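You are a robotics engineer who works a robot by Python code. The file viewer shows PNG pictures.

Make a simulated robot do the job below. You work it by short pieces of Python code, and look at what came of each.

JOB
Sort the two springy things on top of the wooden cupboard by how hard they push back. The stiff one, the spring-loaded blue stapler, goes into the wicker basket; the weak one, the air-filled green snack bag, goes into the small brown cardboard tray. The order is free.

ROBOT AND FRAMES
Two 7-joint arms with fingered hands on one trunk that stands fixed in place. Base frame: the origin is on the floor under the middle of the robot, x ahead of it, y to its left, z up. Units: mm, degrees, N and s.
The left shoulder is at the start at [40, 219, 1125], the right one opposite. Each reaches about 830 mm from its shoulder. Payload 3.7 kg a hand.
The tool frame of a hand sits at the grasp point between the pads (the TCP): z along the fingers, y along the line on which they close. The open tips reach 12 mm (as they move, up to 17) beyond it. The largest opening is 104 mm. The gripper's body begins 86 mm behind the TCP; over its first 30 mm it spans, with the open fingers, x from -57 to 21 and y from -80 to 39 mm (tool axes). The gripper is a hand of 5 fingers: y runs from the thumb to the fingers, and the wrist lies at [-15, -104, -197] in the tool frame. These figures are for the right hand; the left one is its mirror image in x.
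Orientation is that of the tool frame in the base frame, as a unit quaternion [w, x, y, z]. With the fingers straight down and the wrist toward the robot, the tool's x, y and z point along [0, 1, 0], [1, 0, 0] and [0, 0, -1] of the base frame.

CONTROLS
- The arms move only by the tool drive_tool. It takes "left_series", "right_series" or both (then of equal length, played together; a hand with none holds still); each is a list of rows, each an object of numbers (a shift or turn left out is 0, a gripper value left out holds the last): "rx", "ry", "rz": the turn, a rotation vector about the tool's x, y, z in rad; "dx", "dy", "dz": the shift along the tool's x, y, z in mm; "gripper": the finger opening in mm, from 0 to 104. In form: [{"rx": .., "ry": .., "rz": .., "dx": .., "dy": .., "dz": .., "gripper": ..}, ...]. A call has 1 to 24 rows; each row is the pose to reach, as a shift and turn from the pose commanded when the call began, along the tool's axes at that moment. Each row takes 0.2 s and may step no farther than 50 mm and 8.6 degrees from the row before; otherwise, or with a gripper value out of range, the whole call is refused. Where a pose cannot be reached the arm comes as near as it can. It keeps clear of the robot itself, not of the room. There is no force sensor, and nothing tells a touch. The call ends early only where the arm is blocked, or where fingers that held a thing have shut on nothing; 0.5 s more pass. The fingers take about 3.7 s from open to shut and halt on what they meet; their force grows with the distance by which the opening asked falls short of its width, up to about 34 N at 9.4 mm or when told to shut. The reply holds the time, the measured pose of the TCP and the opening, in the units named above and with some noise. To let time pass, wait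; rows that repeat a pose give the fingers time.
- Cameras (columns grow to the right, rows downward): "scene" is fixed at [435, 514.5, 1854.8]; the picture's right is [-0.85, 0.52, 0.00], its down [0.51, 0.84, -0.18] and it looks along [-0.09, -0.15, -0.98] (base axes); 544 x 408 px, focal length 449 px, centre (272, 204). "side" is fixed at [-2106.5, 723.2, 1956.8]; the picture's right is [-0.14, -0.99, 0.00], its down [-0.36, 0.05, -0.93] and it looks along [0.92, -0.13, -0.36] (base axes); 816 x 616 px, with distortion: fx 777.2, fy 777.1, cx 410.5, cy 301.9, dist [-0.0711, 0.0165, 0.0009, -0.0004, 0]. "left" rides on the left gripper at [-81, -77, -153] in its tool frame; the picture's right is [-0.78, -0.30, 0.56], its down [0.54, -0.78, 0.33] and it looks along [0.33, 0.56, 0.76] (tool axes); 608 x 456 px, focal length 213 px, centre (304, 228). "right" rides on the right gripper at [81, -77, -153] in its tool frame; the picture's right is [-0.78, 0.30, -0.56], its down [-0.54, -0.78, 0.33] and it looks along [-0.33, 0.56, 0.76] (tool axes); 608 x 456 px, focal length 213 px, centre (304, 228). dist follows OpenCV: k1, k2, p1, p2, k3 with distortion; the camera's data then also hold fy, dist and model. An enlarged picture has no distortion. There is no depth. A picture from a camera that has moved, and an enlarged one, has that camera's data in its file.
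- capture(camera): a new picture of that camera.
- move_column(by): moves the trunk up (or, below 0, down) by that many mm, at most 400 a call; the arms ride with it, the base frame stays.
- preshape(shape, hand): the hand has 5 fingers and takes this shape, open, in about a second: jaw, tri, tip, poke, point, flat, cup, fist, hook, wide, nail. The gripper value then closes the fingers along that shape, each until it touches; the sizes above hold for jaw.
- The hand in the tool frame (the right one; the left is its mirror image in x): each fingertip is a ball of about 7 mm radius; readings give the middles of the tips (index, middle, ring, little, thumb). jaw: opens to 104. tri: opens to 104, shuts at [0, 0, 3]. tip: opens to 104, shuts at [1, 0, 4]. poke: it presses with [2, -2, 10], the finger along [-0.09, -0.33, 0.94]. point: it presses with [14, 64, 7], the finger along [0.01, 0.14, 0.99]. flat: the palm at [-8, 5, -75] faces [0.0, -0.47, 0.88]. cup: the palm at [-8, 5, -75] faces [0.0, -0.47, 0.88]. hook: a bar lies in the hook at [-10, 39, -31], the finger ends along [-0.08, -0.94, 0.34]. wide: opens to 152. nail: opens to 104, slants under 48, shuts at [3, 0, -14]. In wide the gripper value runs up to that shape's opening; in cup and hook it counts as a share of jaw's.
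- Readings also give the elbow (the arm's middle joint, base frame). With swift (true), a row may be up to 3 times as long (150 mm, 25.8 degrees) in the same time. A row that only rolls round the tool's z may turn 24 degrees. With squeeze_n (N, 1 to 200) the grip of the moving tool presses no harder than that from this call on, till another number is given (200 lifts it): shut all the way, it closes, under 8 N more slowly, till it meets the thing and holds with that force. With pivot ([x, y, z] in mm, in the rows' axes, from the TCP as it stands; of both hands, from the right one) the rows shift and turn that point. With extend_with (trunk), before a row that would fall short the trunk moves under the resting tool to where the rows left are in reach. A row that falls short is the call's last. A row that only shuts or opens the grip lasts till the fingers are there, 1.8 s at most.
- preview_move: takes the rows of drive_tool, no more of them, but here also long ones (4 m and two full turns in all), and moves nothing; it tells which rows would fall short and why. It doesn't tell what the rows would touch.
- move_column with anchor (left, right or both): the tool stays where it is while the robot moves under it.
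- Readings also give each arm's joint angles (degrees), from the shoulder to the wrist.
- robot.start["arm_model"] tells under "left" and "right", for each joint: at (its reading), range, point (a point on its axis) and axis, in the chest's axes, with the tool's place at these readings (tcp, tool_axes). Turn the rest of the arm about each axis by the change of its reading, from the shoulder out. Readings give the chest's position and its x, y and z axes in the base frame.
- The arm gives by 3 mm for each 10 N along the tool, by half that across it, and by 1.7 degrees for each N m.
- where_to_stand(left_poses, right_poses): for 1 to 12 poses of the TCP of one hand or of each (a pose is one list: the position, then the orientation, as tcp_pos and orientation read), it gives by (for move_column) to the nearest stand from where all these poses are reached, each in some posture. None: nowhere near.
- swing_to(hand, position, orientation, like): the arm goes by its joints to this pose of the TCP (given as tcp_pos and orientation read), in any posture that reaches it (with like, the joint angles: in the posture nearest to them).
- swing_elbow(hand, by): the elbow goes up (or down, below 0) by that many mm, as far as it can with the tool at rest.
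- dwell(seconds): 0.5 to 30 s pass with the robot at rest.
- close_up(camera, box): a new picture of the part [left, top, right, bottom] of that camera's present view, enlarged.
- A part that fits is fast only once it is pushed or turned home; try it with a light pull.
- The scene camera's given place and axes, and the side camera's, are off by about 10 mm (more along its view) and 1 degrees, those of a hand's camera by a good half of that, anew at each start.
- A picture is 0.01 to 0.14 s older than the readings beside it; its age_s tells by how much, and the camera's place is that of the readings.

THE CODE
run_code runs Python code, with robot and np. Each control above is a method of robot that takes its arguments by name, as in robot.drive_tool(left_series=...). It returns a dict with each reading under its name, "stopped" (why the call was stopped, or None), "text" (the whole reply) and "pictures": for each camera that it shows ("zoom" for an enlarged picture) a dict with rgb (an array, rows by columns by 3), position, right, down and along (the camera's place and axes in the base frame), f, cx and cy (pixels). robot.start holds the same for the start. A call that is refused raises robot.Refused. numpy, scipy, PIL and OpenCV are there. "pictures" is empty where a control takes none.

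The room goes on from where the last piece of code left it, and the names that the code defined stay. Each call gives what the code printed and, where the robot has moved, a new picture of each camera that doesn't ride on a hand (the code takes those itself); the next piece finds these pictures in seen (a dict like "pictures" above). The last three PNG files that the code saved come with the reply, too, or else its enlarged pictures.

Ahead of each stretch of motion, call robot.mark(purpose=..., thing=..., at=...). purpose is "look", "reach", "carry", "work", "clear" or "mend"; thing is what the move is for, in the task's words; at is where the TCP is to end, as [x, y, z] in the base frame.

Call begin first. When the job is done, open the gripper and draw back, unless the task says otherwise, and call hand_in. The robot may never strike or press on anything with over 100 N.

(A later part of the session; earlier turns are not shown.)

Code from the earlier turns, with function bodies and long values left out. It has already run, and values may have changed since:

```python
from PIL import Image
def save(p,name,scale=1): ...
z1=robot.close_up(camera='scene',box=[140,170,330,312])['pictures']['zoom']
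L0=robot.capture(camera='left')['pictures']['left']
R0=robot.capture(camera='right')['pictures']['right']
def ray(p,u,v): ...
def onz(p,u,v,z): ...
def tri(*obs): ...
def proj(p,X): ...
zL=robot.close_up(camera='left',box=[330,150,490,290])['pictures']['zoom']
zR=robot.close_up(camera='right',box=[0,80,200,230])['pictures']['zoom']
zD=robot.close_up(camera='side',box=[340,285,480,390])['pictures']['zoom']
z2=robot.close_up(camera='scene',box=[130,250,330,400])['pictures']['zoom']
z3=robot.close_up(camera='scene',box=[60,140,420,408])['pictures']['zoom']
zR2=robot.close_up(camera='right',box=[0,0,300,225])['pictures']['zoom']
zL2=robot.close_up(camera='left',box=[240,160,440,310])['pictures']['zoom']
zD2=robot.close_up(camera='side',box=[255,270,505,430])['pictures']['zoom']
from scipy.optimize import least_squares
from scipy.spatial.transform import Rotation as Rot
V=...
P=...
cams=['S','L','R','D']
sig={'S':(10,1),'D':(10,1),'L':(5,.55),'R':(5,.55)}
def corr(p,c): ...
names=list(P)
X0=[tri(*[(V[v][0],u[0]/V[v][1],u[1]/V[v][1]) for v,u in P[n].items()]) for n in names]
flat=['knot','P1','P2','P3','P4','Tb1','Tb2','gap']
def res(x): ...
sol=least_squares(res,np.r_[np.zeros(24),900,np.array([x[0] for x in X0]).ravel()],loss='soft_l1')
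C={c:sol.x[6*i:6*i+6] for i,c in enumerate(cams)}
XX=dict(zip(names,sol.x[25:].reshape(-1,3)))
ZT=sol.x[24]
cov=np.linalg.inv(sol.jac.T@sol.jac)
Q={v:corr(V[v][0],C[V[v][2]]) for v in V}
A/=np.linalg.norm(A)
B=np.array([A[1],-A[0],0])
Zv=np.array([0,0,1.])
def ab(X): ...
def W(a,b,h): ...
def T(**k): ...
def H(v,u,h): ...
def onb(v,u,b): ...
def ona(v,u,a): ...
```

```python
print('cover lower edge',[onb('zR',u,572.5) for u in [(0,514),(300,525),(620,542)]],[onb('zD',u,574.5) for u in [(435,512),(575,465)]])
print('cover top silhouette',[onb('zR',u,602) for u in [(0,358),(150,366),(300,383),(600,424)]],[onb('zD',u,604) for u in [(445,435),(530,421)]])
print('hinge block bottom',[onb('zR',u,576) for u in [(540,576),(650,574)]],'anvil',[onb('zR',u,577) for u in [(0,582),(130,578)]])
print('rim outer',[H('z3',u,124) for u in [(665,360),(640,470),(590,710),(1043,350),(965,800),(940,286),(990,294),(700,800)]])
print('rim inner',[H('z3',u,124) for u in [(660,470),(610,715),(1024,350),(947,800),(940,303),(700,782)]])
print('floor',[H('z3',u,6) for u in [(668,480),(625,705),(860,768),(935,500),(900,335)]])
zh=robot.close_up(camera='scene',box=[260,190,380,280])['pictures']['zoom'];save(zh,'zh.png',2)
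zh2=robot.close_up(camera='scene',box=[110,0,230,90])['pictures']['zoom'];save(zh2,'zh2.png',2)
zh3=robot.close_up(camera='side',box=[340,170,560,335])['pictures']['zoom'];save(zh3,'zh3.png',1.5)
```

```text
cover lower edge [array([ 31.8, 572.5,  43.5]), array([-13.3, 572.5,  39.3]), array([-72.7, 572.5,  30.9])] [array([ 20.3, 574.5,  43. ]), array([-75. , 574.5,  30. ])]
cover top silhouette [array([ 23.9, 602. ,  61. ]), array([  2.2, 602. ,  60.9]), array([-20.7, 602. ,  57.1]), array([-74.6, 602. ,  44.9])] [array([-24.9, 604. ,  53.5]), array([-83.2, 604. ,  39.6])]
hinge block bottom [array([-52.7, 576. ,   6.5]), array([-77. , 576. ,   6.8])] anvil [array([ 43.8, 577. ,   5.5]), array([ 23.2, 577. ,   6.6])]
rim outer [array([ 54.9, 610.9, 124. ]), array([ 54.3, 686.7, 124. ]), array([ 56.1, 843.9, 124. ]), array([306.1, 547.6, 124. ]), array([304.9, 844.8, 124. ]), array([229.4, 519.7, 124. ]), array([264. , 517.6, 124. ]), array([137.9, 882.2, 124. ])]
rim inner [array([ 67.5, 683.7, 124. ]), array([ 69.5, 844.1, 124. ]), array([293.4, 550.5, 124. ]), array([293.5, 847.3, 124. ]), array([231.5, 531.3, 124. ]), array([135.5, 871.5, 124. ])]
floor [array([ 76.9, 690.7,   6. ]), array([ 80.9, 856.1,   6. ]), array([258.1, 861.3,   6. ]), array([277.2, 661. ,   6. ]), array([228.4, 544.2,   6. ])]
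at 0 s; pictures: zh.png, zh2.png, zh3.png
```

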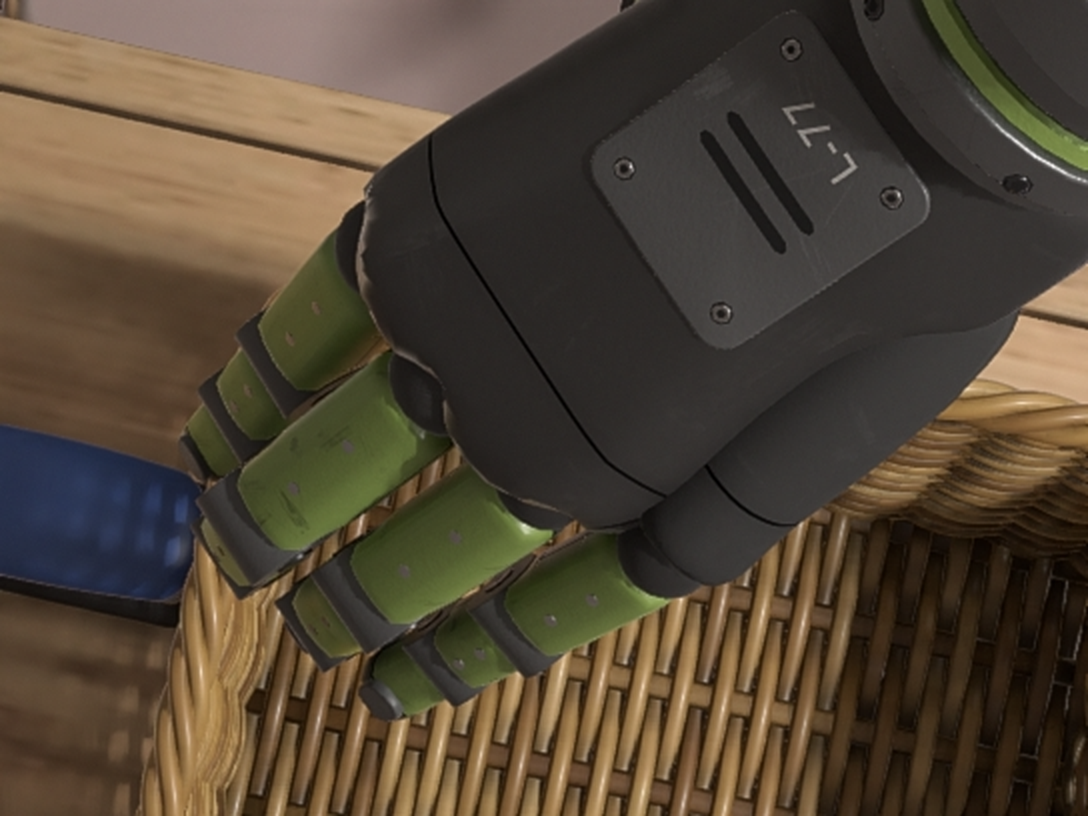

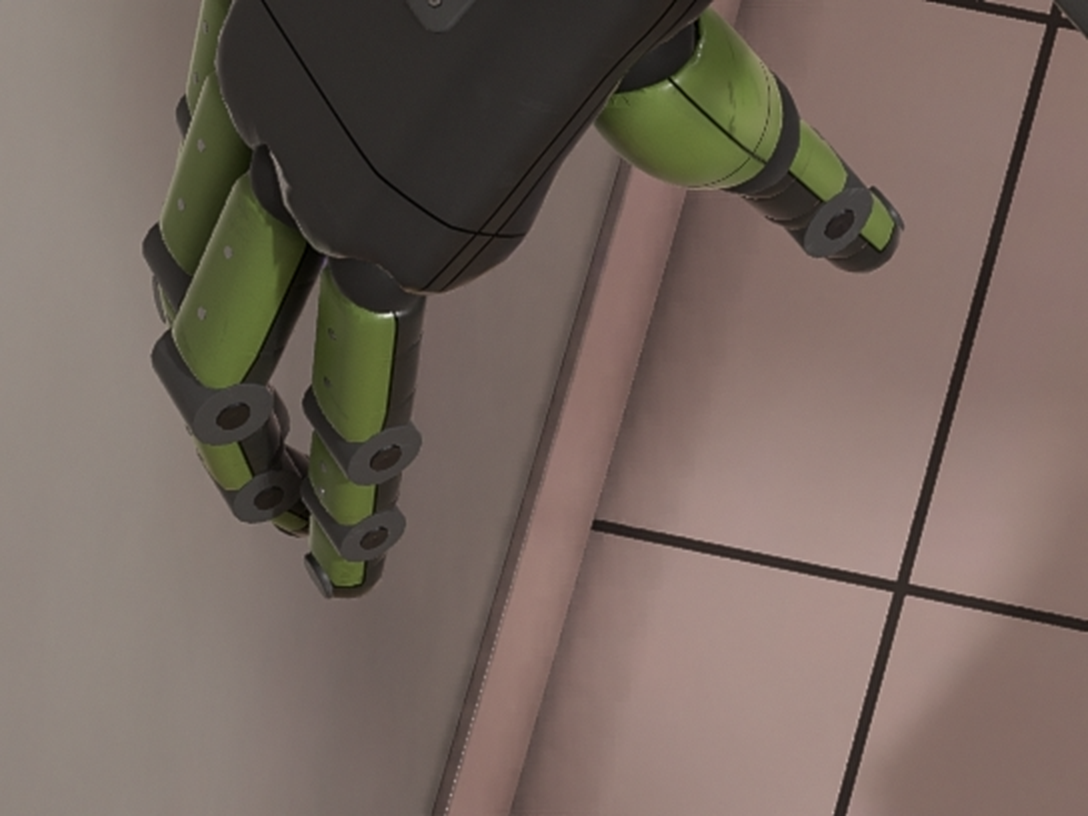

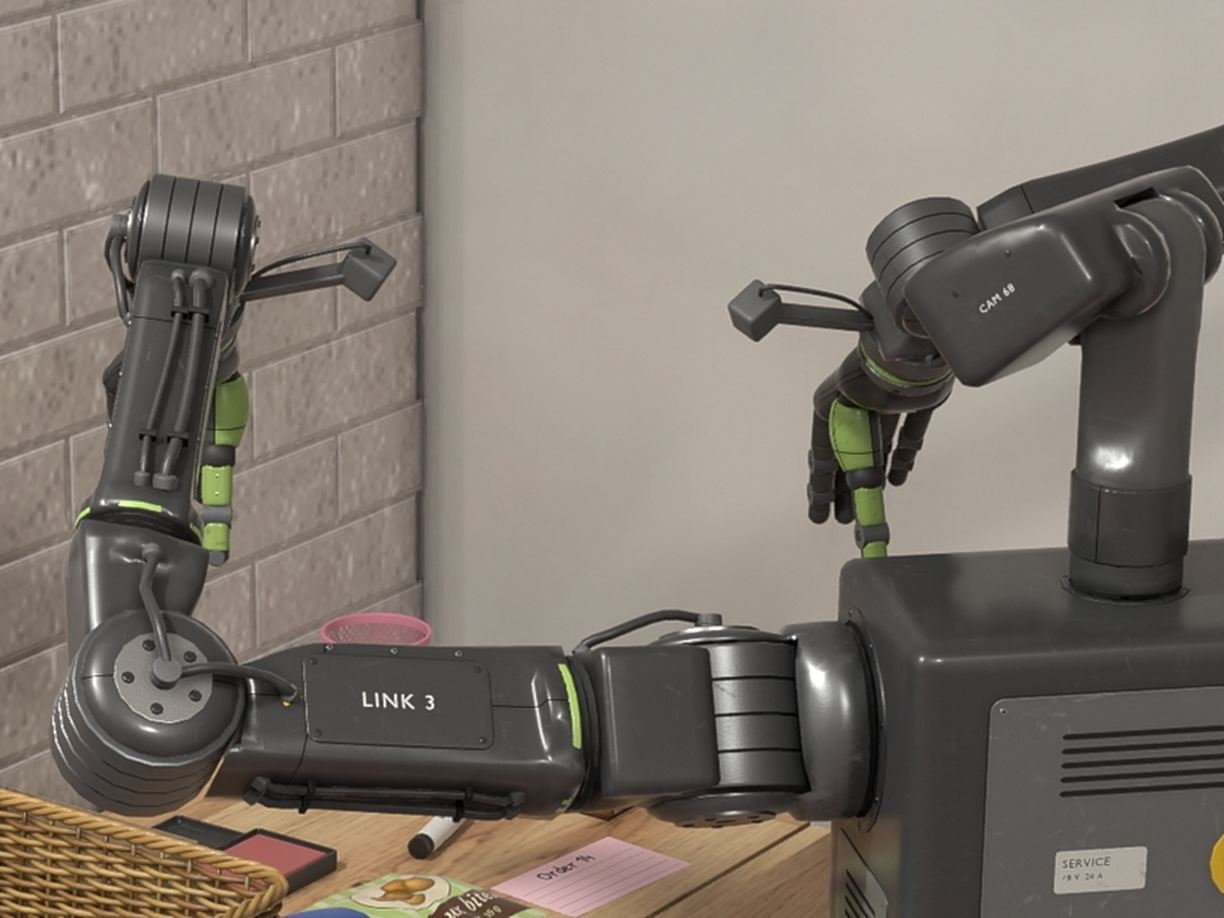

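```python
from PIL import ImageDraw
from scipy.spatial.transform import Slerp
st=robot.start
def q2R(q): return Rot.from_quat([q[1],q[2],q[3],q[0]]).as_matrix()
def R2q(R): q=Rot.from_matrix(R).as_quat();return [float(q[3]),float(q[0]),float(q[1]),float(q[2])]
def tips(s,h): return np.array(s[h+'_tcp_pos'])+np.array(s[h+'_fingertips'])@q2R(s[h+'_orientation']).T
def overlay(p,pts,name,scale=2,r=7):
    im=Image.fromarray(p['rgb']).resize((int(p['rgb'].shape[1]*scale),int(p['rgb'].shape[0]*scale)),Image.LANCZOS);d=ImageDraw.Draw(im)
    for X in pts:
        u=proj(p,X)*scale
        v=X-p['position'];v/=np.linalg.norm(v);e1=np.cross(v,p['down']);e1/=np.linalg.norm(e1);e2=np.cross(v,e1)
        d.line([tuple(proj(p,X+r*(np.cos(t)*e1+np.sin(t)*e2))*scale) for t in np.linspace(0,2*np.pi,33)],fill='red');d.ellipse([u[0]-2,u[1]-2,u[0]+2,u[1]+2],fill='red')
    im.save(name)
overlay(corr(zh,C['S']),tips(st,'left'),'o1.png');overlay(corr(zh2,C['S']),tips(st,'right'),'o2.png')
zLf=robot.close_up(camera='left',box=[170,185,430,380])['pictures']['zoom']
overlay(corr(zLf,C['L']),tips(st,'left'),'o3.png')
```

```text
at 0 s; pictures: o1.png, o2.png, o3.png
```

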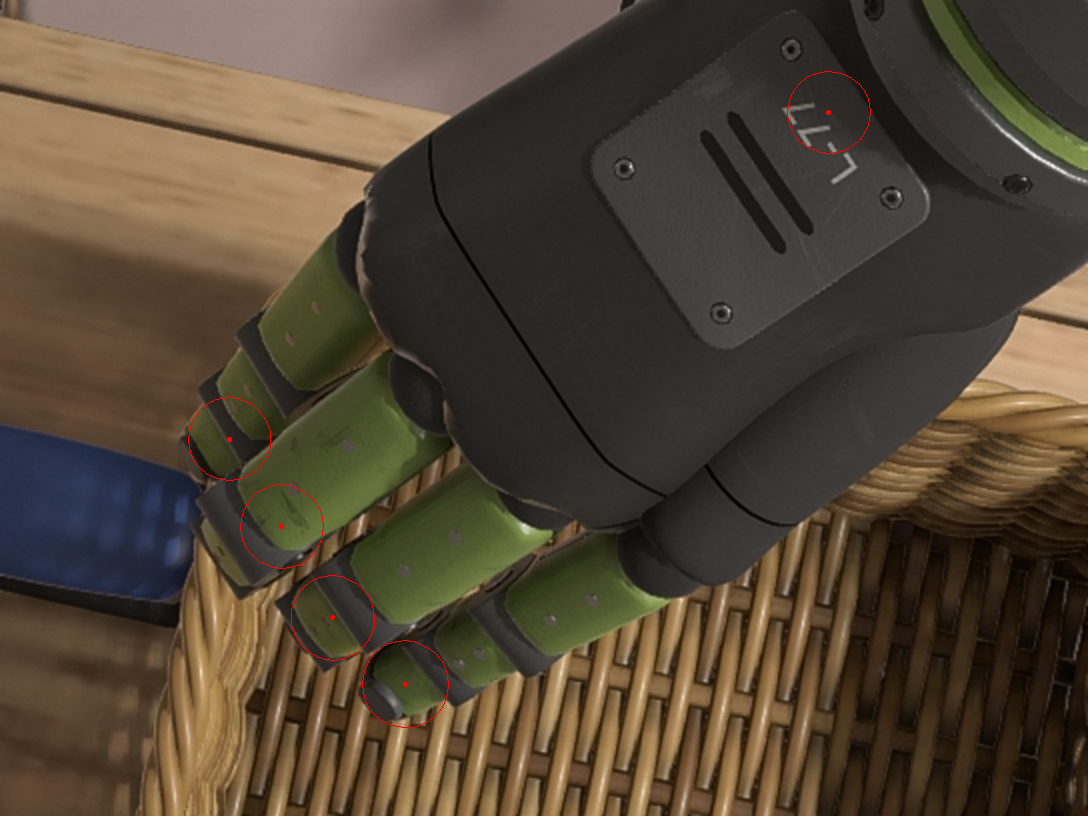

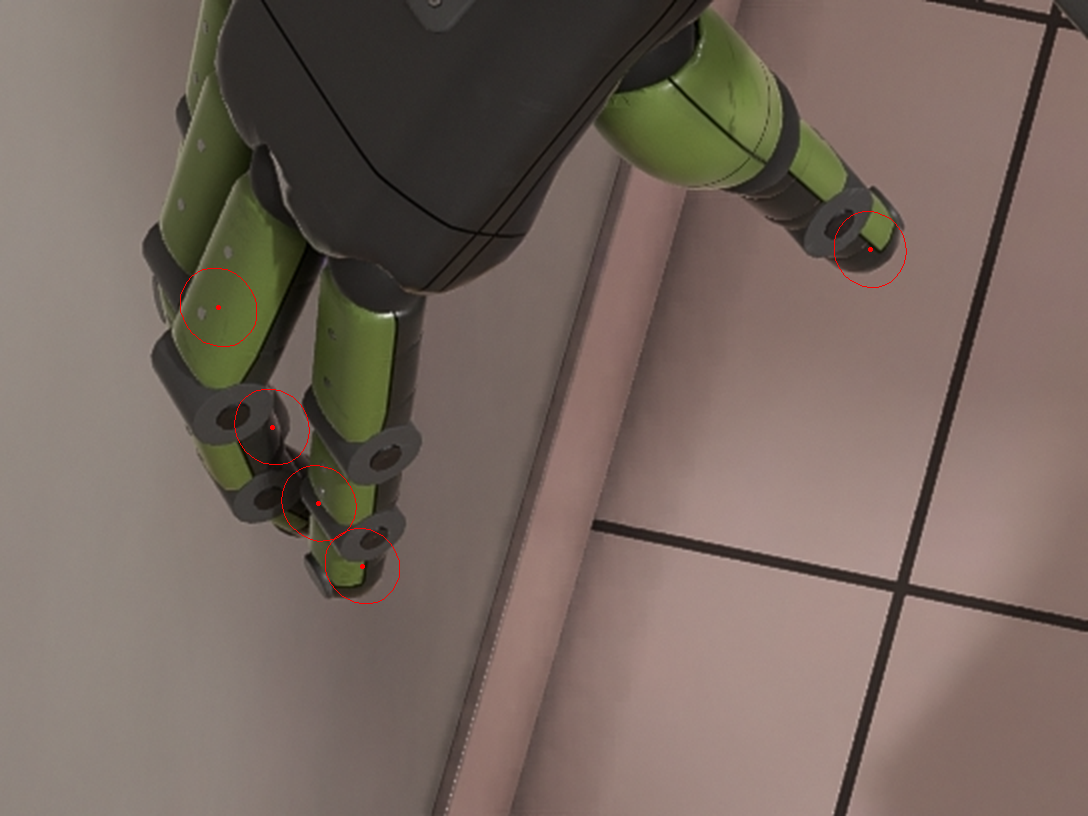

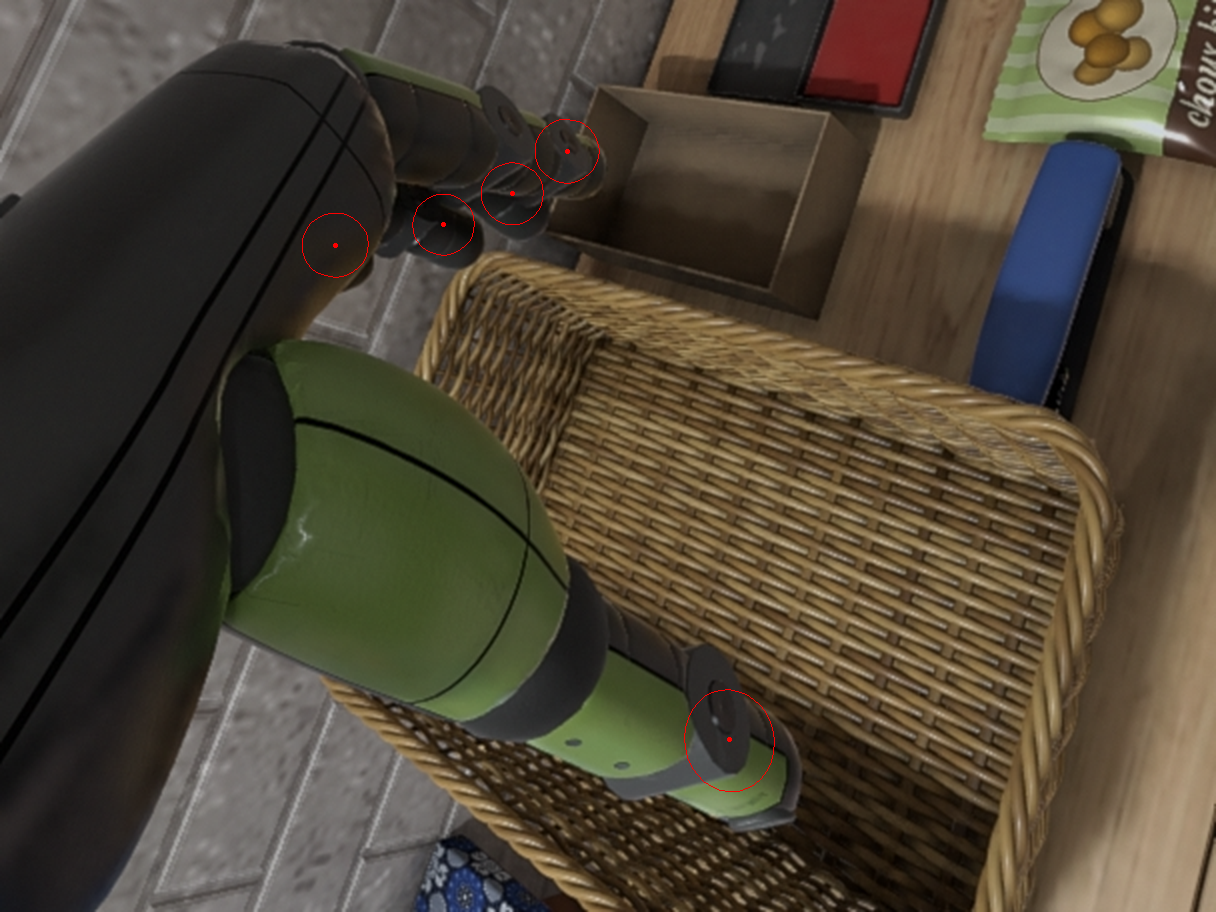

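```python
zRf=robot.close_up(camera='right',box=[178,185,438,380])['pictures']['zoom']
overlay(corr(zRf,C['R']),tips(st,'right'),'o1.png')
zDf=robot.close_up(camera='side',box=[365,195,515,308])['pictures']['zoom']
overlay(corr(zDf,C['D']),np.r_[tips(st,'right'),tips(st,'left')],'o2.png',1.5)
for h,p,c,s in (('left',zLf,'L',2),('right',zRf,'R',2),('left',zh,'S',2),('right',zh2,'S',2),('left',zDf,'D',1.5),('right',zDf,'D',1.5)):
    print(h,c,[(proj(corr(p,C[c]),X)*s).round() for X in tips(st,h)])
```

```text
left L [array([567., 151.]), array([512., 194.]), array([444., 225.]), array([336., 245.]), array([729., 740.])]
right R [array([656., 132.]), array([708., 174.]), array([772., 206.]), array([878., 222.]), array([486., 700.])]
left S [array([230., 439.]), array([282., 526.]), array([333., 618.]), array([405., 684.]), array([829., 112.])]
right S [array([362., 566.]), array([319., 503.]), array([272., 427.]), array([219., 308.]), array([870., 250.])]
left D [array([100., 503.]), array([ 59., 507.]), array([ 17., 499.]), array([-21., 460.]), array([114., 593.])]
right D [array([997., 538.]), array([1035.,  539.]), array([1072.,  528.]), array([1108.,  486.]), array([1078.,  622.])]
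at 0 s; pictures: o1.png, o2.png
```

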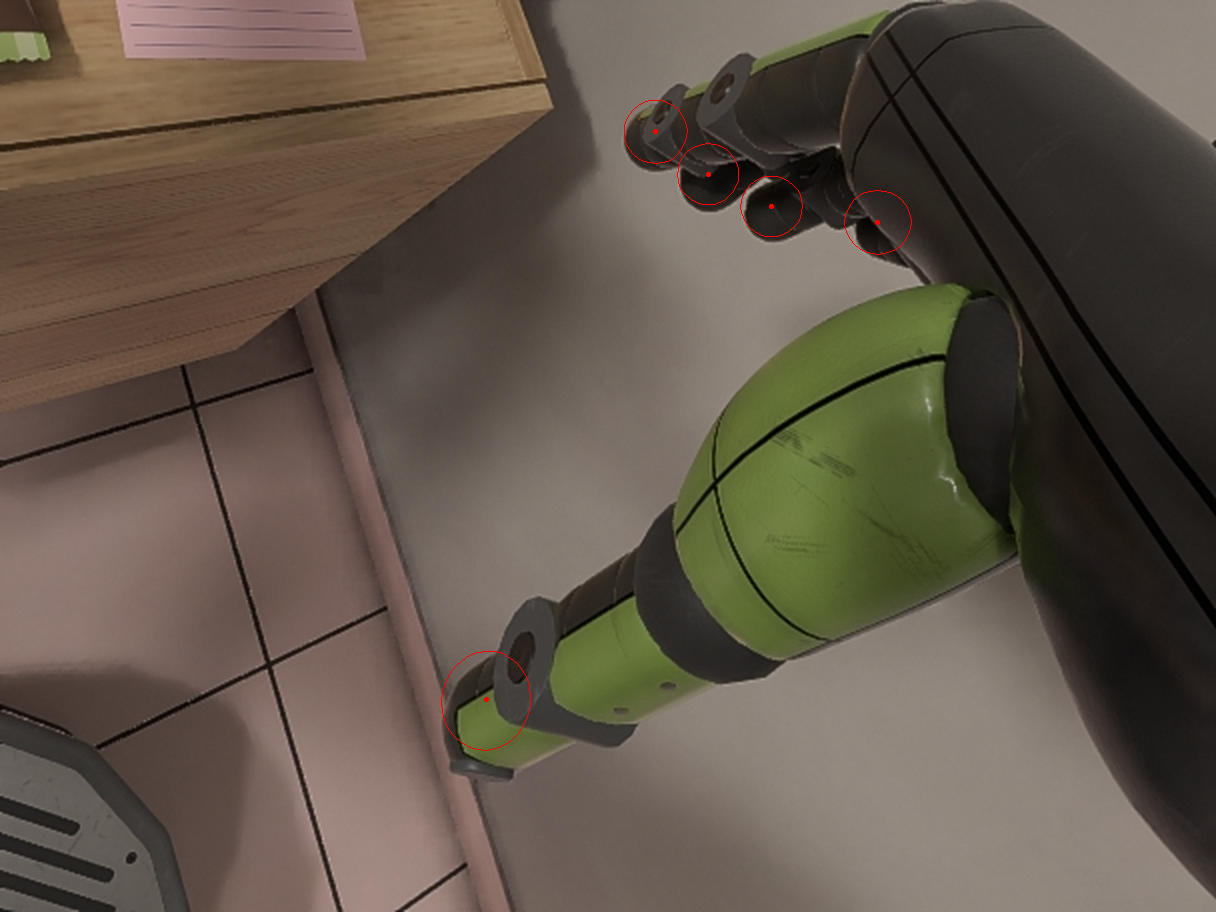

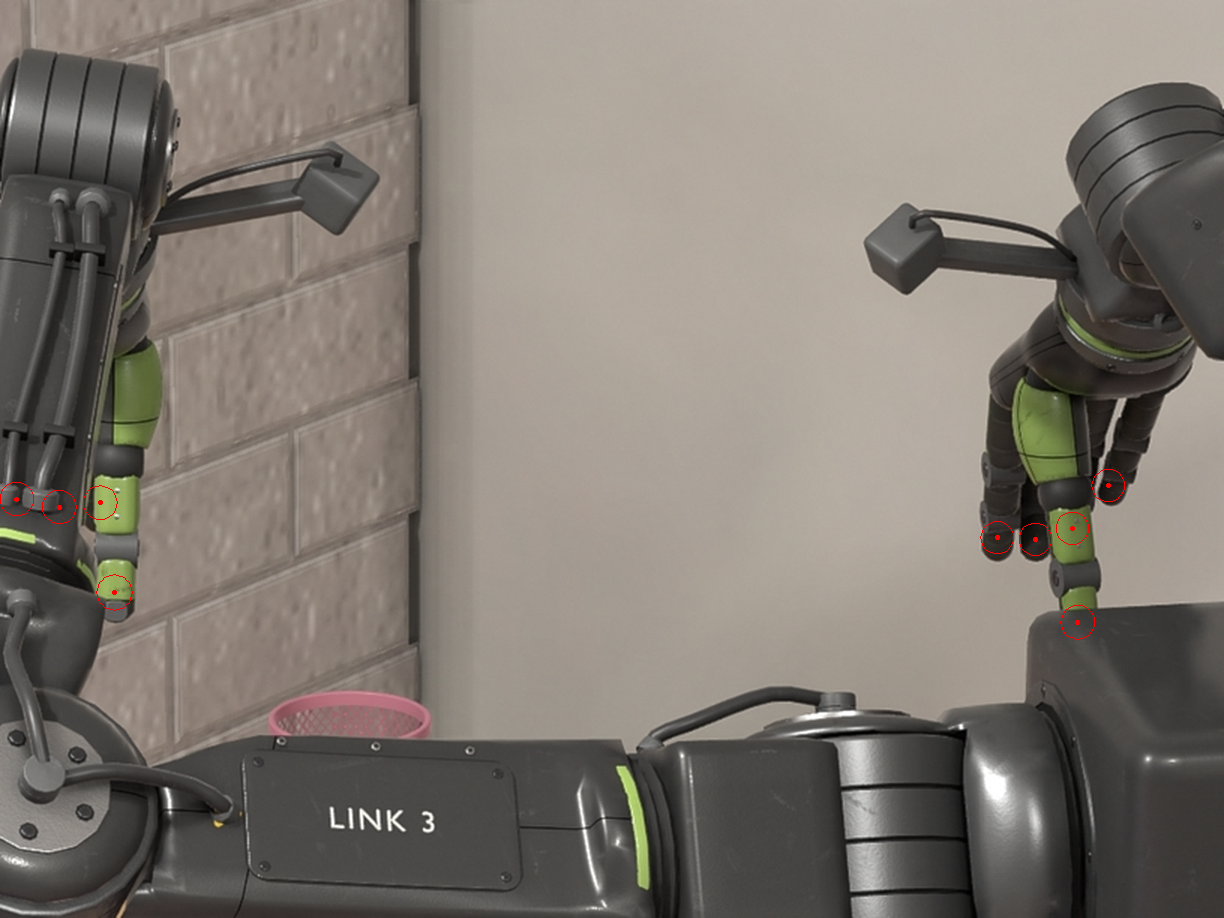

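```python
def corr(p,c):
    q=dict(p);M=np.array([p['right'],p['down'],p['along']]).T
    M2=M@Rot.from_rotvec(np.radians(c[3:])).as_matrix()
    q['position']=np.array(p['position'])+M@c[:3]
    q['right'],q['down'],q['along']=M2.T
    return q
V.update(zLf=(zLf,2,'L'),zRf=(zRf,2,'R'),zh=(zh,2,'S'),zh2=(zh2,2,'S'),zDf=(zDf,1.5,'D'))
tl,tr=tips(st,'left'),tips(st,'right')
KN=[('zLf',tl[0],(574,168)),('zLf',tl[1],(518,209)),('zLf',tl[2],(453,237)),('zLf',tl[4],(753,768)),
('zRf',tr[0],(656,139)),('zRf',tr[1],(708,181)),('zRf',tr[2],(775,210)),('zRf',tr[4],(488,716)),
('zh',tl[0],(213,443)),('zh',tl[3],(396,686)),('zh2',tr[0],(347,562)),('zh2',tr[4],(863,235)),
('zDf',tl[4],(117,603)),('zDf',tr[0],(997,544)),('zDf',tr[1],(1035,544)),('zDf',tr[3],(1113,490))]
def bundle():
    global C,XX,ZT,Q,names
    names=list(P)
    X0=[tri(*[(V[v][0],u[0]/V[v][1],u[1]/V[v][1]) for v,u in P[n].items()])[0] for n in names]
    def res(x):
        C={c:x[6*i:6*i+6] for i,c in enumerate(cams)};X=x[25:].reshape(-1,3);r=[]
        for c in cams: r+=list(C[c][:3]/sig[c][0])+list(C[c][3:]/sig[c][1])
        Q={v:corr(V[v][0],C[V[v][2]]) for v in V}
        for n,Xi in zip(names,X):
            for v,u in P[n].items(): r+=list((proj(Q[v],Xi)*V[v][1]-u)/2.0)
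            if n in flat: r.append((Xi[2]-x[24])/0.5)
        for v,Xi,u in KN:
            k=Q[v]['f']*V[v][1]/np.linalg.norm(Xi-Q[v]['position'])
            r+=list((proj(Q[v],Xi)*V[v][1]-u)/k/1.5)
        return np.array(r)
    sol=least_squares(res,np.r_[np.zeros(24),790,np.array(X0).ravel()],loss='soft_l1')
    C={c:sol.x[6*i:6*i+6] for i,c in enumerate(cams)};XX=dict(zip(names,sol.x[25:].reshape(-1,3)));ZT=sol.x[24]
    Q={v:corr(V[v][0],C[V[v][2]]) for v in V}
    print(C,ZT,sol.cost,len(sol.fun));cov=np.linalg.inv(sol.jac.T@sol.jac);print('sd',np.sqrt(np.diag(cov))[24:28])
    print({n:tuple(map(float,ab(XX[n]))) for n in names})
bundle()
def stapler():
    print('base near bottom edge',H('zR',(0,613),0),H('zR',(400,606),0),H('zR',(660,600),0),H('zL',(537,812),0),H('zL',(622,490),0))
    print('far base edge',[H('z1',u,5) for u in [(475,439),(640,478),(797,511)]],'rear',H('zR',(692,560),5))
    print('rim outer',[H('z3',u,124) for u in [(665,360),(640,470),(590,710),(1043,350),(940,286),(700,800)]])
stapler()
```

```text
{'S': array([ 4.6 ,  2.16,  7.86, -0.07, -0.23,  0.76]), 'L': array([-1.83, -5.32,  0.39, -0.06,  0.14,  0.1 ]), 'R': array([-2.11, -0.6 ,  0.07, -0.27, -0.26, -0.17]), 'D': array([ 0.95, -8.73, -1.31,  0.09,  0.2 ,  0.12])} 795.530893808427 18.766440243770703 220
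sd [2.03 2.09 1.09 1.98]
{'bagFR': (-198.9, 513.2, 18.4), 'bagFL': (-87.1, 512.7, 15.3), 'bagBL': (-87.1, 647.1, 19.2), 'bagBR': (-200.1, 647.5, 13.3), 'bagTop': (-136.5, 594.1, 33.1), 'knot': (-195.7, 672.8, 0.1), 'P1': (-236.5, 518.9, 0.1), 'P2': (-244.9, 594.4, 0.0), 'P3': (-363.5, 505.3, -0.0), 'P4': (-372.2, 580.8, -0.0), 'T1': (-74.3, 716.4, 63.6), 'T2': (29.3, 714.7, 67.1), 'T3': (-74.6, 886.4, 62.2), 'T4': (29.0, 888.1, 58.3), 'Tb1': (-75.0, 717.4, 0.0), 'Tb2': (29.4, 717.0, 0.1), 'gap': (-82.0, 478.8, -0.5), 'h1': (-129.0, 423.3, -46.7), 'h2': (-34.8, 423.4, -44.8), 'RP1': (-202.8, 703.4, 13.5), 'RP2': (-103.1, 703.0, 13.3), 'RP3': (-103.9, 766.1, 11.9), 'RP4': (-203.6, 766.2, 12.0), 'CFR': (-483.3, 461.7, -5.0), 'CFL': (317.0, 463.8, -0.9)}
base near bottom edge [ 45.2 573.4   0. ] [-23.1 572.6   0. ] [-78.1 572.5   0. ] [ 43.3 572.8   0. ] [-77.6 573.6   0. ]
far base edge [array([-80.8, 608.8,   5. ]), array([-11.8, 609.7,   5. ]), array([ 53.2, 608.9,   5. ])] rear [-87.8 583.3   5. ]
rim outer [array([ 54.4, 612. , 124. ]), array([ 53.7, 687.2, 124. ]), array([ 55.1, 843.5, 124. ]), array([303.5, 549.9, 124. ]), array([227.6, 522. , 124. ]), array([136.3, 881.7, 124. ])]
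at 0 s; pictures: none, as the robot has not moved
```

```python
from scipy.interpolate import BSpline
def Ryaw(deg):
    t=np.radians(deg);y=np.array([np.cos(t),np.sin(t),0]);z=np.array([0,0,-1.]);return np.array([np.cross(y,z),y,z]).T
YB=np.degrees(np.arctan2(B[1],B[0]))
cmd={'p':np.array(st['left_tcp_pos'],float),'R':Ryaw(0),'g':104.}
def path(ctrl,R1,n,g=None,rwin=(0,1),gwin=(0,1),frm=None,deg=2,ramp=0.25):
    """smooth B-spline from the commanded pose over control points; returns poses"""
    frm=frm or cmd
    pts=np.array([frm['p']]+list(ctrl));k=min(deg,len(pts)-1)
    kn=np.r_[np.zeros(k),np.linspace(0,1,len(pts)-k+1),np.ones(k)]
    c=BSpline(kn,pts,k)(np.linspace(0,1,600));s=np.r_[0,np.cumsum(np.linalg.norm(np.diff(c,axis=0),axis=1)+1e-9)];s/=s[-1]
    tt=np.linspace(0,1,1001);v=np.clip(np.minimum(tt,1-tt)/ramp,0,1)*0.85+0.15;e=np.cumsum(v);e=(e-e[0])/(e[-1]-e[0])
    ease=lambda t:np.interp(t,tt,e)
    sl=Slerp([0,1],Rot.from_matrix([frm['R'],R1]));out=[]
    for i in range(1,n+1):
        t=i/n;u=ease(t)
        p=np.array([np.interp(u,s,c[:,j]) for j in range(3)])
        R=sl(float(ease(np.clip((t-rwin[0])/(rwin[1]-rwin[0]),0,1)))).as_matrix()
        gg=None if g is None else frm['g']+(g-frm['g'])*float(np.clip((t-gwin[0])/(gwin[1]-gwin[0]),0,1))
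        out.append((p,R,gg))
    return out
def rows(poses):
    out=[];pp,Rp=cmd['p'],cmd['R'];ms=mr=0
    for p,R,g in poses:
        d=cmd['R'].T@(p-cmd['p']);r=Rot.from_matrix(cmd['R'].T@R).as_rotvec()
        row=dict(dx=float(d[0]),dy=float(d[1]),dz=float(d[2]),rx=float(r[0]),ry=float(r[1]),rz=float(r[2]))
        if g is not None: row['gripper']=float(g)
        out.append(row);ms=max(ms,np.linalg.norm(p-pp));mr=max(mr,np.degrees(Rot.from_matrix(Rp.T@R).magnitude()));pp,Rp=p,R
    print('max step %.1f mm %.1f deg'%(ms,mr));return out
def show(r):
    print('stopped',r['stopped'],'t',r['clock'],'tcp',r['left_tcp_pos'],'ab',ab(r['left_tcp_pos']),'err',(np.array(r['left_tcp_pos'])-cmd['p']).round(1),
      'rot err',np.degrees(Rot.from_matrix(cmd['R'].T@q2R(r['left_orientation'])).as_rotvec()).round(2),'open',r['left_opening'])
    print(' tips',r['left_fingertips'],'\n joints',r['left_joint angles'],'elbow',r['left_elbow'],'chest',r['chest position'])
def go(poses,**kw):
    global last
    r=robot.drive_tool(left_series=rows(poses),**kw);last=r
    cmd['p'],cmd['R']=poses[-1][0],poses[-1][1]
    if poses[-1][2] is not None: cmd['g']=poses[-1][2]
    show(r)
    if r['stopped']: print(r['text'])
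    return r
Rs=Ryaw(YB)
p1=path([W(-24,591,290),W(-24,591,135)],Rs,10,g=72,rwin=(0,.9))
print([ab(p[0]) for p in p1])
print(robot.preview_move(left_series=rows(p1+[(W(-22,591,46),Rs,None),(W(-40,591,210),Rs,None),(W(170,690,210),Rs,None),(W(170,690,54),Rs,None),(W(170,690,200),Rs,None),(W(-143,580,150),Ryaw(YB-90),None),(W(-143,580,12),Ryaw(YB-90),None),(W(-143,580,150),Ryaw(YB-90),None),(W(10,800,80),Rot.from_rotvec(np.radians(40)*B).as_matrix()@Ryaw(YB-90),None)]))['text'])
Rt=Rot.from_rotvec(np.radians(40)*B).as_matrix()@Ryaw(YB-90);print('y axis',Rt[:,1]@A,Rt[2,1])
Rr=q2R(st['right_orientation'])
for n,a,b in (('iPIP',(387,457),(724,88)),('iDIP',(375,539),(661,112)),('tIP',(840,223),(521,658))):
    X,e=tri((Q['zh2'],a[0]/2,a[1]/2),(Q['zRf'],b[0]/2,b[1]/2));print(n,Rr.T@(X-st['right_tcp_pos']),e)
for n,a in (('mPIP',(233,415)),('mDIP',(266,496))):
    o,d=ray(Q['zh2'],a[0]/2,a[1]/2);o=Rr.T@(o-st['right_tcp_pos']);d=Rr.T@d
    print(n,[o+d*(x-o[0])/d[0] for x in (-3,0)])
```

```text
[array([ 92.4, 564.1, 362.9]), array([ 73.7, 568.4, 349.2]), array([ 48.7, 574.2, 326.7]), array([ 25.8, 579.5, 300. ]), array([  7. , 583.9, 270.1]), array([ -7.4, 587.2, 237.6]), array([-17.1, 589.4, 203.4]), array([-22.3, 590.6, 169.8]), array([-23.8, 591. , 146.3]), array([-24., 591., 135.])]
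max step 335.5 mm 90.0 deg
left hand would fall short: row 19 (row 19: the arm is stretched; short by 51.0 mm and 8.0 degrees; no clear posture reaches the last pose from here; it does with the tool turned by [16.0, -16.0, -19.0] degrees about the base axes; with extend_with the robot looks for a place from which the rows are in reach)
left fingertips at the last pose, as now bent (base frame): [[581.0, 540.0, 838.0], [593.0, 552.0, 836.0], [608.0, 562.0, 839.0], [625.0, 565.0, 855.0], [522.0, 607.0, 913.0]]
y axis -0.7660444431189781 -0.6427876096865394
iPIP [ 15.6  43.6 -36.2] [0.3, 0.3]
iDIP [ 13.7  52.5 -11.6] [0.4, 0.4]
tIP [  9.5 -53.8 -19.9] [0.4, 0.4]
mPIP [array([ -3.  ,  63.56, -42.63]), array([  0.  ,  63.65, -47.15])]
mDIP [array([ -3.  ,  65.83, -15.68]), array([  0.  ,  65.9 , -20.37])]
at 0 s; pictures: scene, side
```

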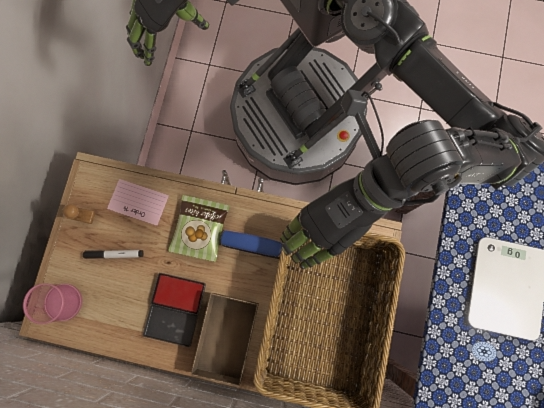

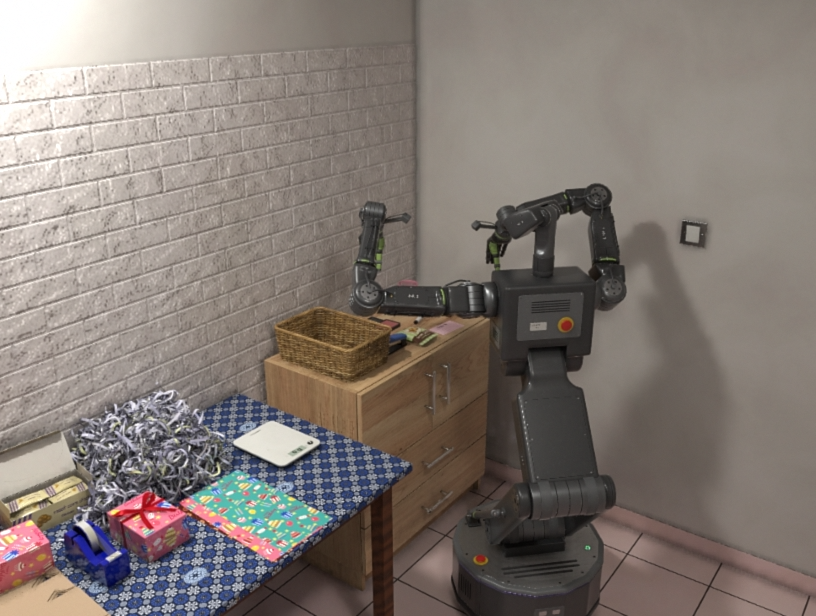

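```python
p1=path([W(-24,591,290),W(-23,591,110)],Rs,10,g=72,rwin=(0,.9))
robot.mark(purpose='reach',thing='blue stapler',at=W(-22,591,46).round(1).tolist())
r=go(p1)
L1=robot.capture(camera='left')['pictures']['left'];save(L1,'L1.png',2)
zL3=robot.close_up(camera='left',box=[220,90,540,330])['pictures']['zoom'];save(zL3,'zL3.png',2)
```

```text
max step 38.5 mm 6.4 deg
stopped None t 2.5 tcp [431.8, 403.0, 905.8] ab [-24.  590.2 110.3] err [ 0.1 -1.3  0.3] rot err [ 0.32 -0.13 -0.08] open 70.6
 tips [[-5.8, 43.2, 3.9], [10.7, 42.5, 4.1], [26.7, 44.2, -1.1], [41.4, 43.8, -13.0], [-0.4, -43.1, 3.1]] 
 joints [36.3, 70.4, -31.8, 122.1, 42.3, -99.0, 79.9] elbow [122.1, 514.7, 1041.7] chest [1.0, 1.8, 1125.1]
at 2 s; pictures: scene, side, L1.png, zL3.png
```

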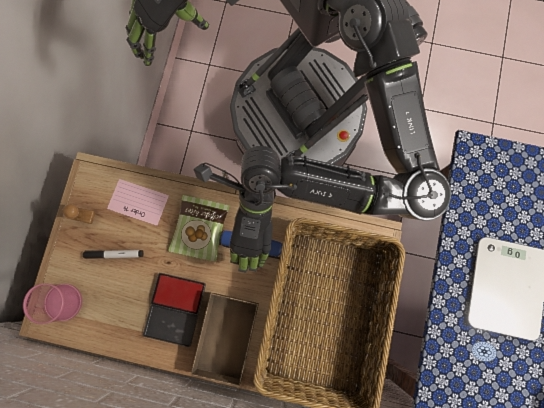

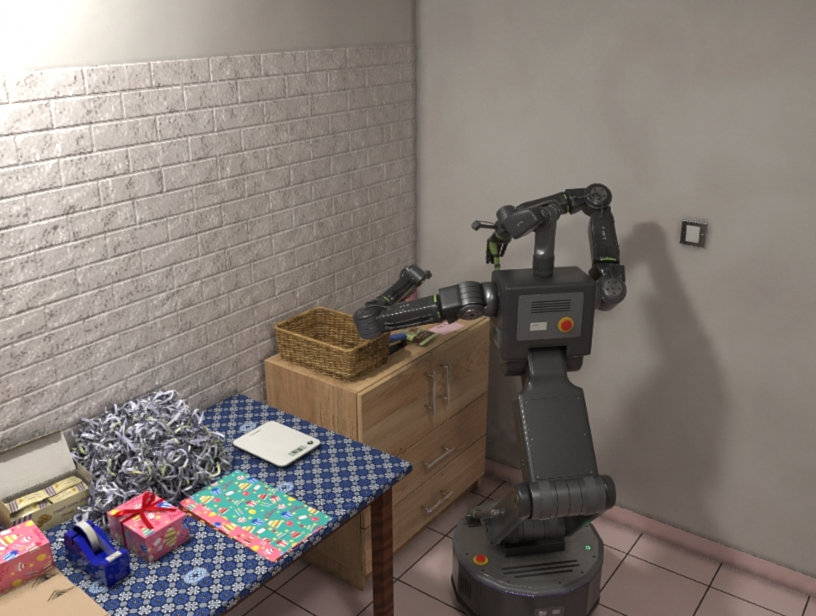

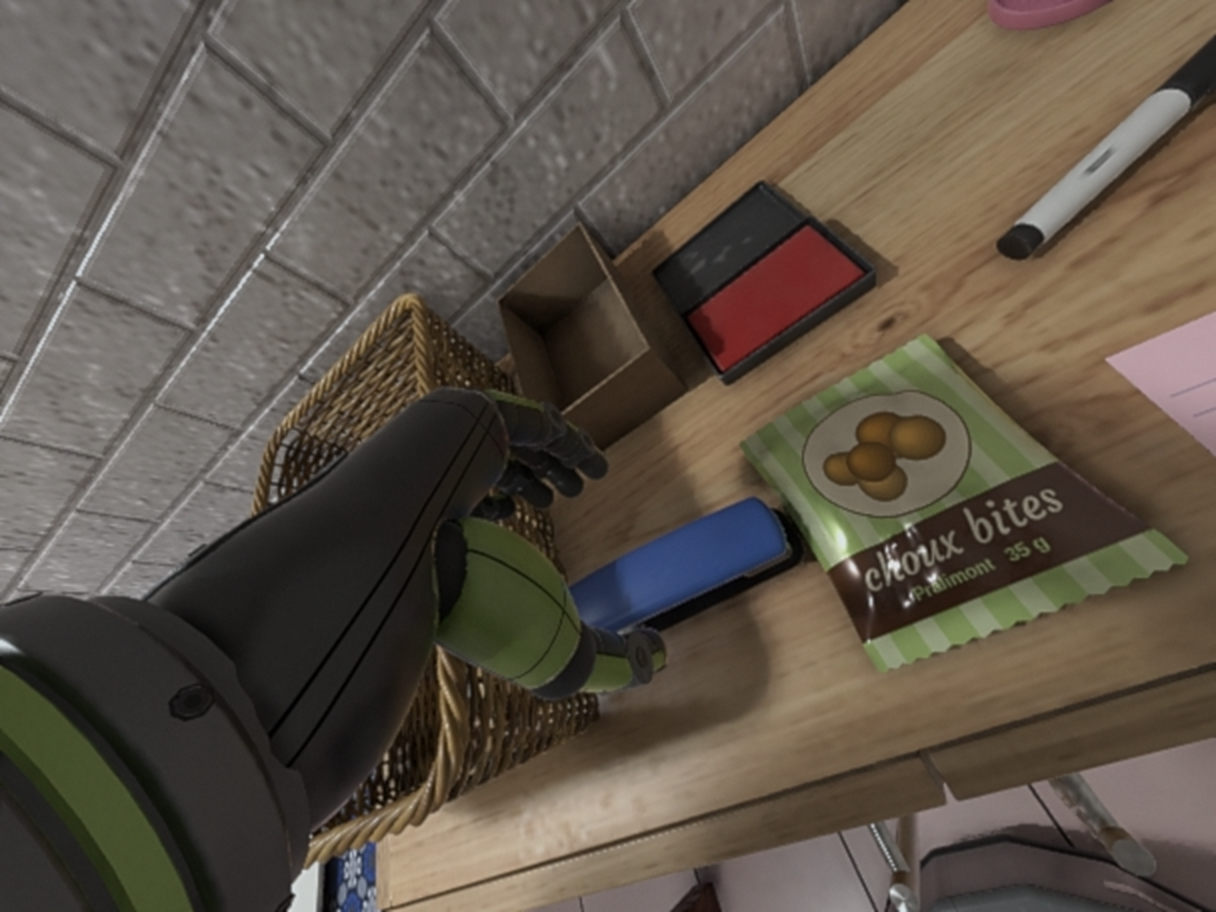

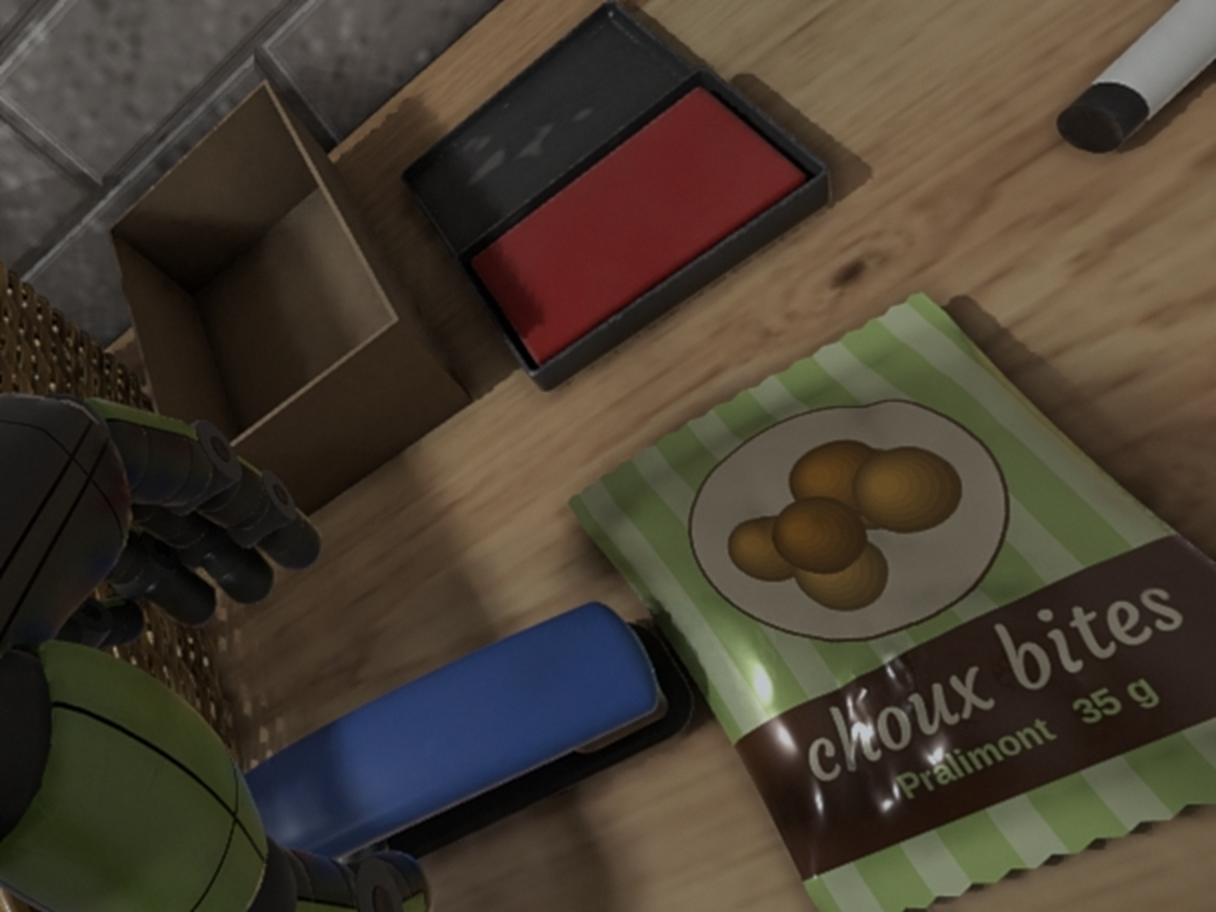

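```python
V.update(L1=(L1,2,'L'),zL3=(zL3,2,'L'))
add={'bagFR':('L1',(1188,559)),'bagFL':('L1',(881,672)),'bagBL':('zL3',(569,502)),'bagBR':('zL3',(920,291)),'bagTop':('zL3',(819,535)),'knot':('zL3',(850,272)),'P2':('L1',(1106,359)),
'T1':('zL3',(397,320)),'T3':('zL3',(265,81)),'T4':('zL3',(110,231)),'Tb1':('zL3',(471,402)),'gap':('L1',(921,751)),'RP1':('zL3',(808,177)),'RP2':('zL3',(539,364)),'RP3':('zL3',(471,262)),'RP4':('zL3',(699,87))}
for n,(v,u) in add.items():
    print(n,(proj(corr(V[v][0],C['L']),XX[n])*2-u).round(1),end='; ');P[n][v]=u
bundle();stapler()
print([H('zL3',u,0) for u in [(418,857),(670,740)]],[onb('zL3',u,574) for u in [(340,858),(500,780),(640,717)]],[onb('zL3',u,604) for u in [(246,772),(400,685),(590,603)]])
print('basket foot',H('L1',(598,718),0))
zs=robot.close_up(camera='scene',box=[190,190,330,295])['pictures']['zoom'];save(zs,'zs.png',2)
zR3=robot.close_up(camera='side',box=[330,250,490,370])['pictures']['zoom'];save(zR3,'zd.png',1.5)
```

```text
bagFR [0.2 2.4]; bagFL [3.7 2.5]; bagBL [4.8 3.3]; bagBR [5.9 7. ]; bagTop [4.4 4.8]; knot [4.3 7.7]; P2 [0.5 4.1]; T1 [5.5 3.4]; T3 [5.6 4. ]; T4 [8.  5.6]; Tb1 [7.3 1.5]; gap [4.6 6.3]; RP1 [3.3 8.1]; RP2 [5.8 5.9]; RP3 [6.4 4.4]; RP4 [6.2 5.7]; {'S': array([ 4.77, -0.07,  8.56, -0.24, -0.24,  0.79]), 'L': array([-0.45, -4.41, -0.18,  0.14, -0.18,  0.16]), 'R': array([-1.71,  0.12, -0.14, -0.06, -0.38,  0.02]), 'D': array([2.54, 0.11, 2.97, 0.31, 0.15, 0.36])} 798.1616452062865 26.728113894270457 252
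sd [1.48 1.03 0.67 1.5 ]
{'bagFR': (-198.1, 514.2, 18.0), 'bagFL': (-86.5, 514.0, 14.7), 'bagBL': (-86.5, 647.8, 19.5), 'bagBR': (-199.1, 648.3, 13.8), 'bagTop': (-136.0, 594.8, 33.0), 'knot': (-195.2, 673.9, 0.2), 'P1': (-235.3, 520.1, 0.0), 'P2': (-244.0, 595.3, 0.1), 'P3': (-362.0, 506.4, -0.1), 'P4': (-370.9, 581.8, 0.0), 'T1': (-73.9, 716.8, 64.0), 'T2': (29.2, 715.2, 67.1), 'T3': (-74.2, 886.0, 64.2), 'T4': (29.1, 887.2, 62.3), 'Tb1': (-73.9, 718.3, 0.1), 'Tb2': (29.8, 718.3, 0.2), 'gap': (-81.4, 480.6, -1.4), 'h1': (-128.3, 425.2, -47.7), 'h2': (-34.5, 425.5, -45.9), 'RP1': (-202.1, 703.9, 14.5), 'RP2': (-102.6, 703.6, 14.4), 'RP3': (-103.3, 766.4, 13.4), 'RP4': (-202.6, 766.5, 13.3), 'CFR': (-481.7, 463.0, -5.6), 'CFL': (316.4, 465.8, -2.3)}
base near bottom edge [ 45.5 574.6   0. ] [-22.7 573.8   0. ] [-77.6 573.6   0. ] [ 43.3 574.    0. ] [-77.1 574.8   0. ]
far base edge [array([-80.4, 609.7,   5. ]), array([-11.6, 610.6,   5. ]), array([ 53.2, 609.9,   5. ])] rear [-87.2 584.4   5. ]
rim outer [array([ 54.4, 612.7, 124. ]), array([ 53.6, 687.6, 124. ]), array([ 55. , 843.6, 124. ]), array([302.7, 550.9, 124. ]), array([226.9, 523.1, 124. ]), array([136. , 881.7, 124. ])]
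[array([ 17.8, 574.3,   0. ]), array([-73.5, 572.6,   0. ])] [array([ 19.8, 574. ,  46.2]), array([-34. , 574. ,  42.8]), array([-74.3, 574. ,  35.2])] [array([ 31.1, 604. ,  64.9]), array([-25.2, 604. ,  63.1]), array([-79.4, 604. ,  46. ])]
basket foot [ 81.  543.4   0. ]
at 2 s; pictures: zs.png, zd.png
```

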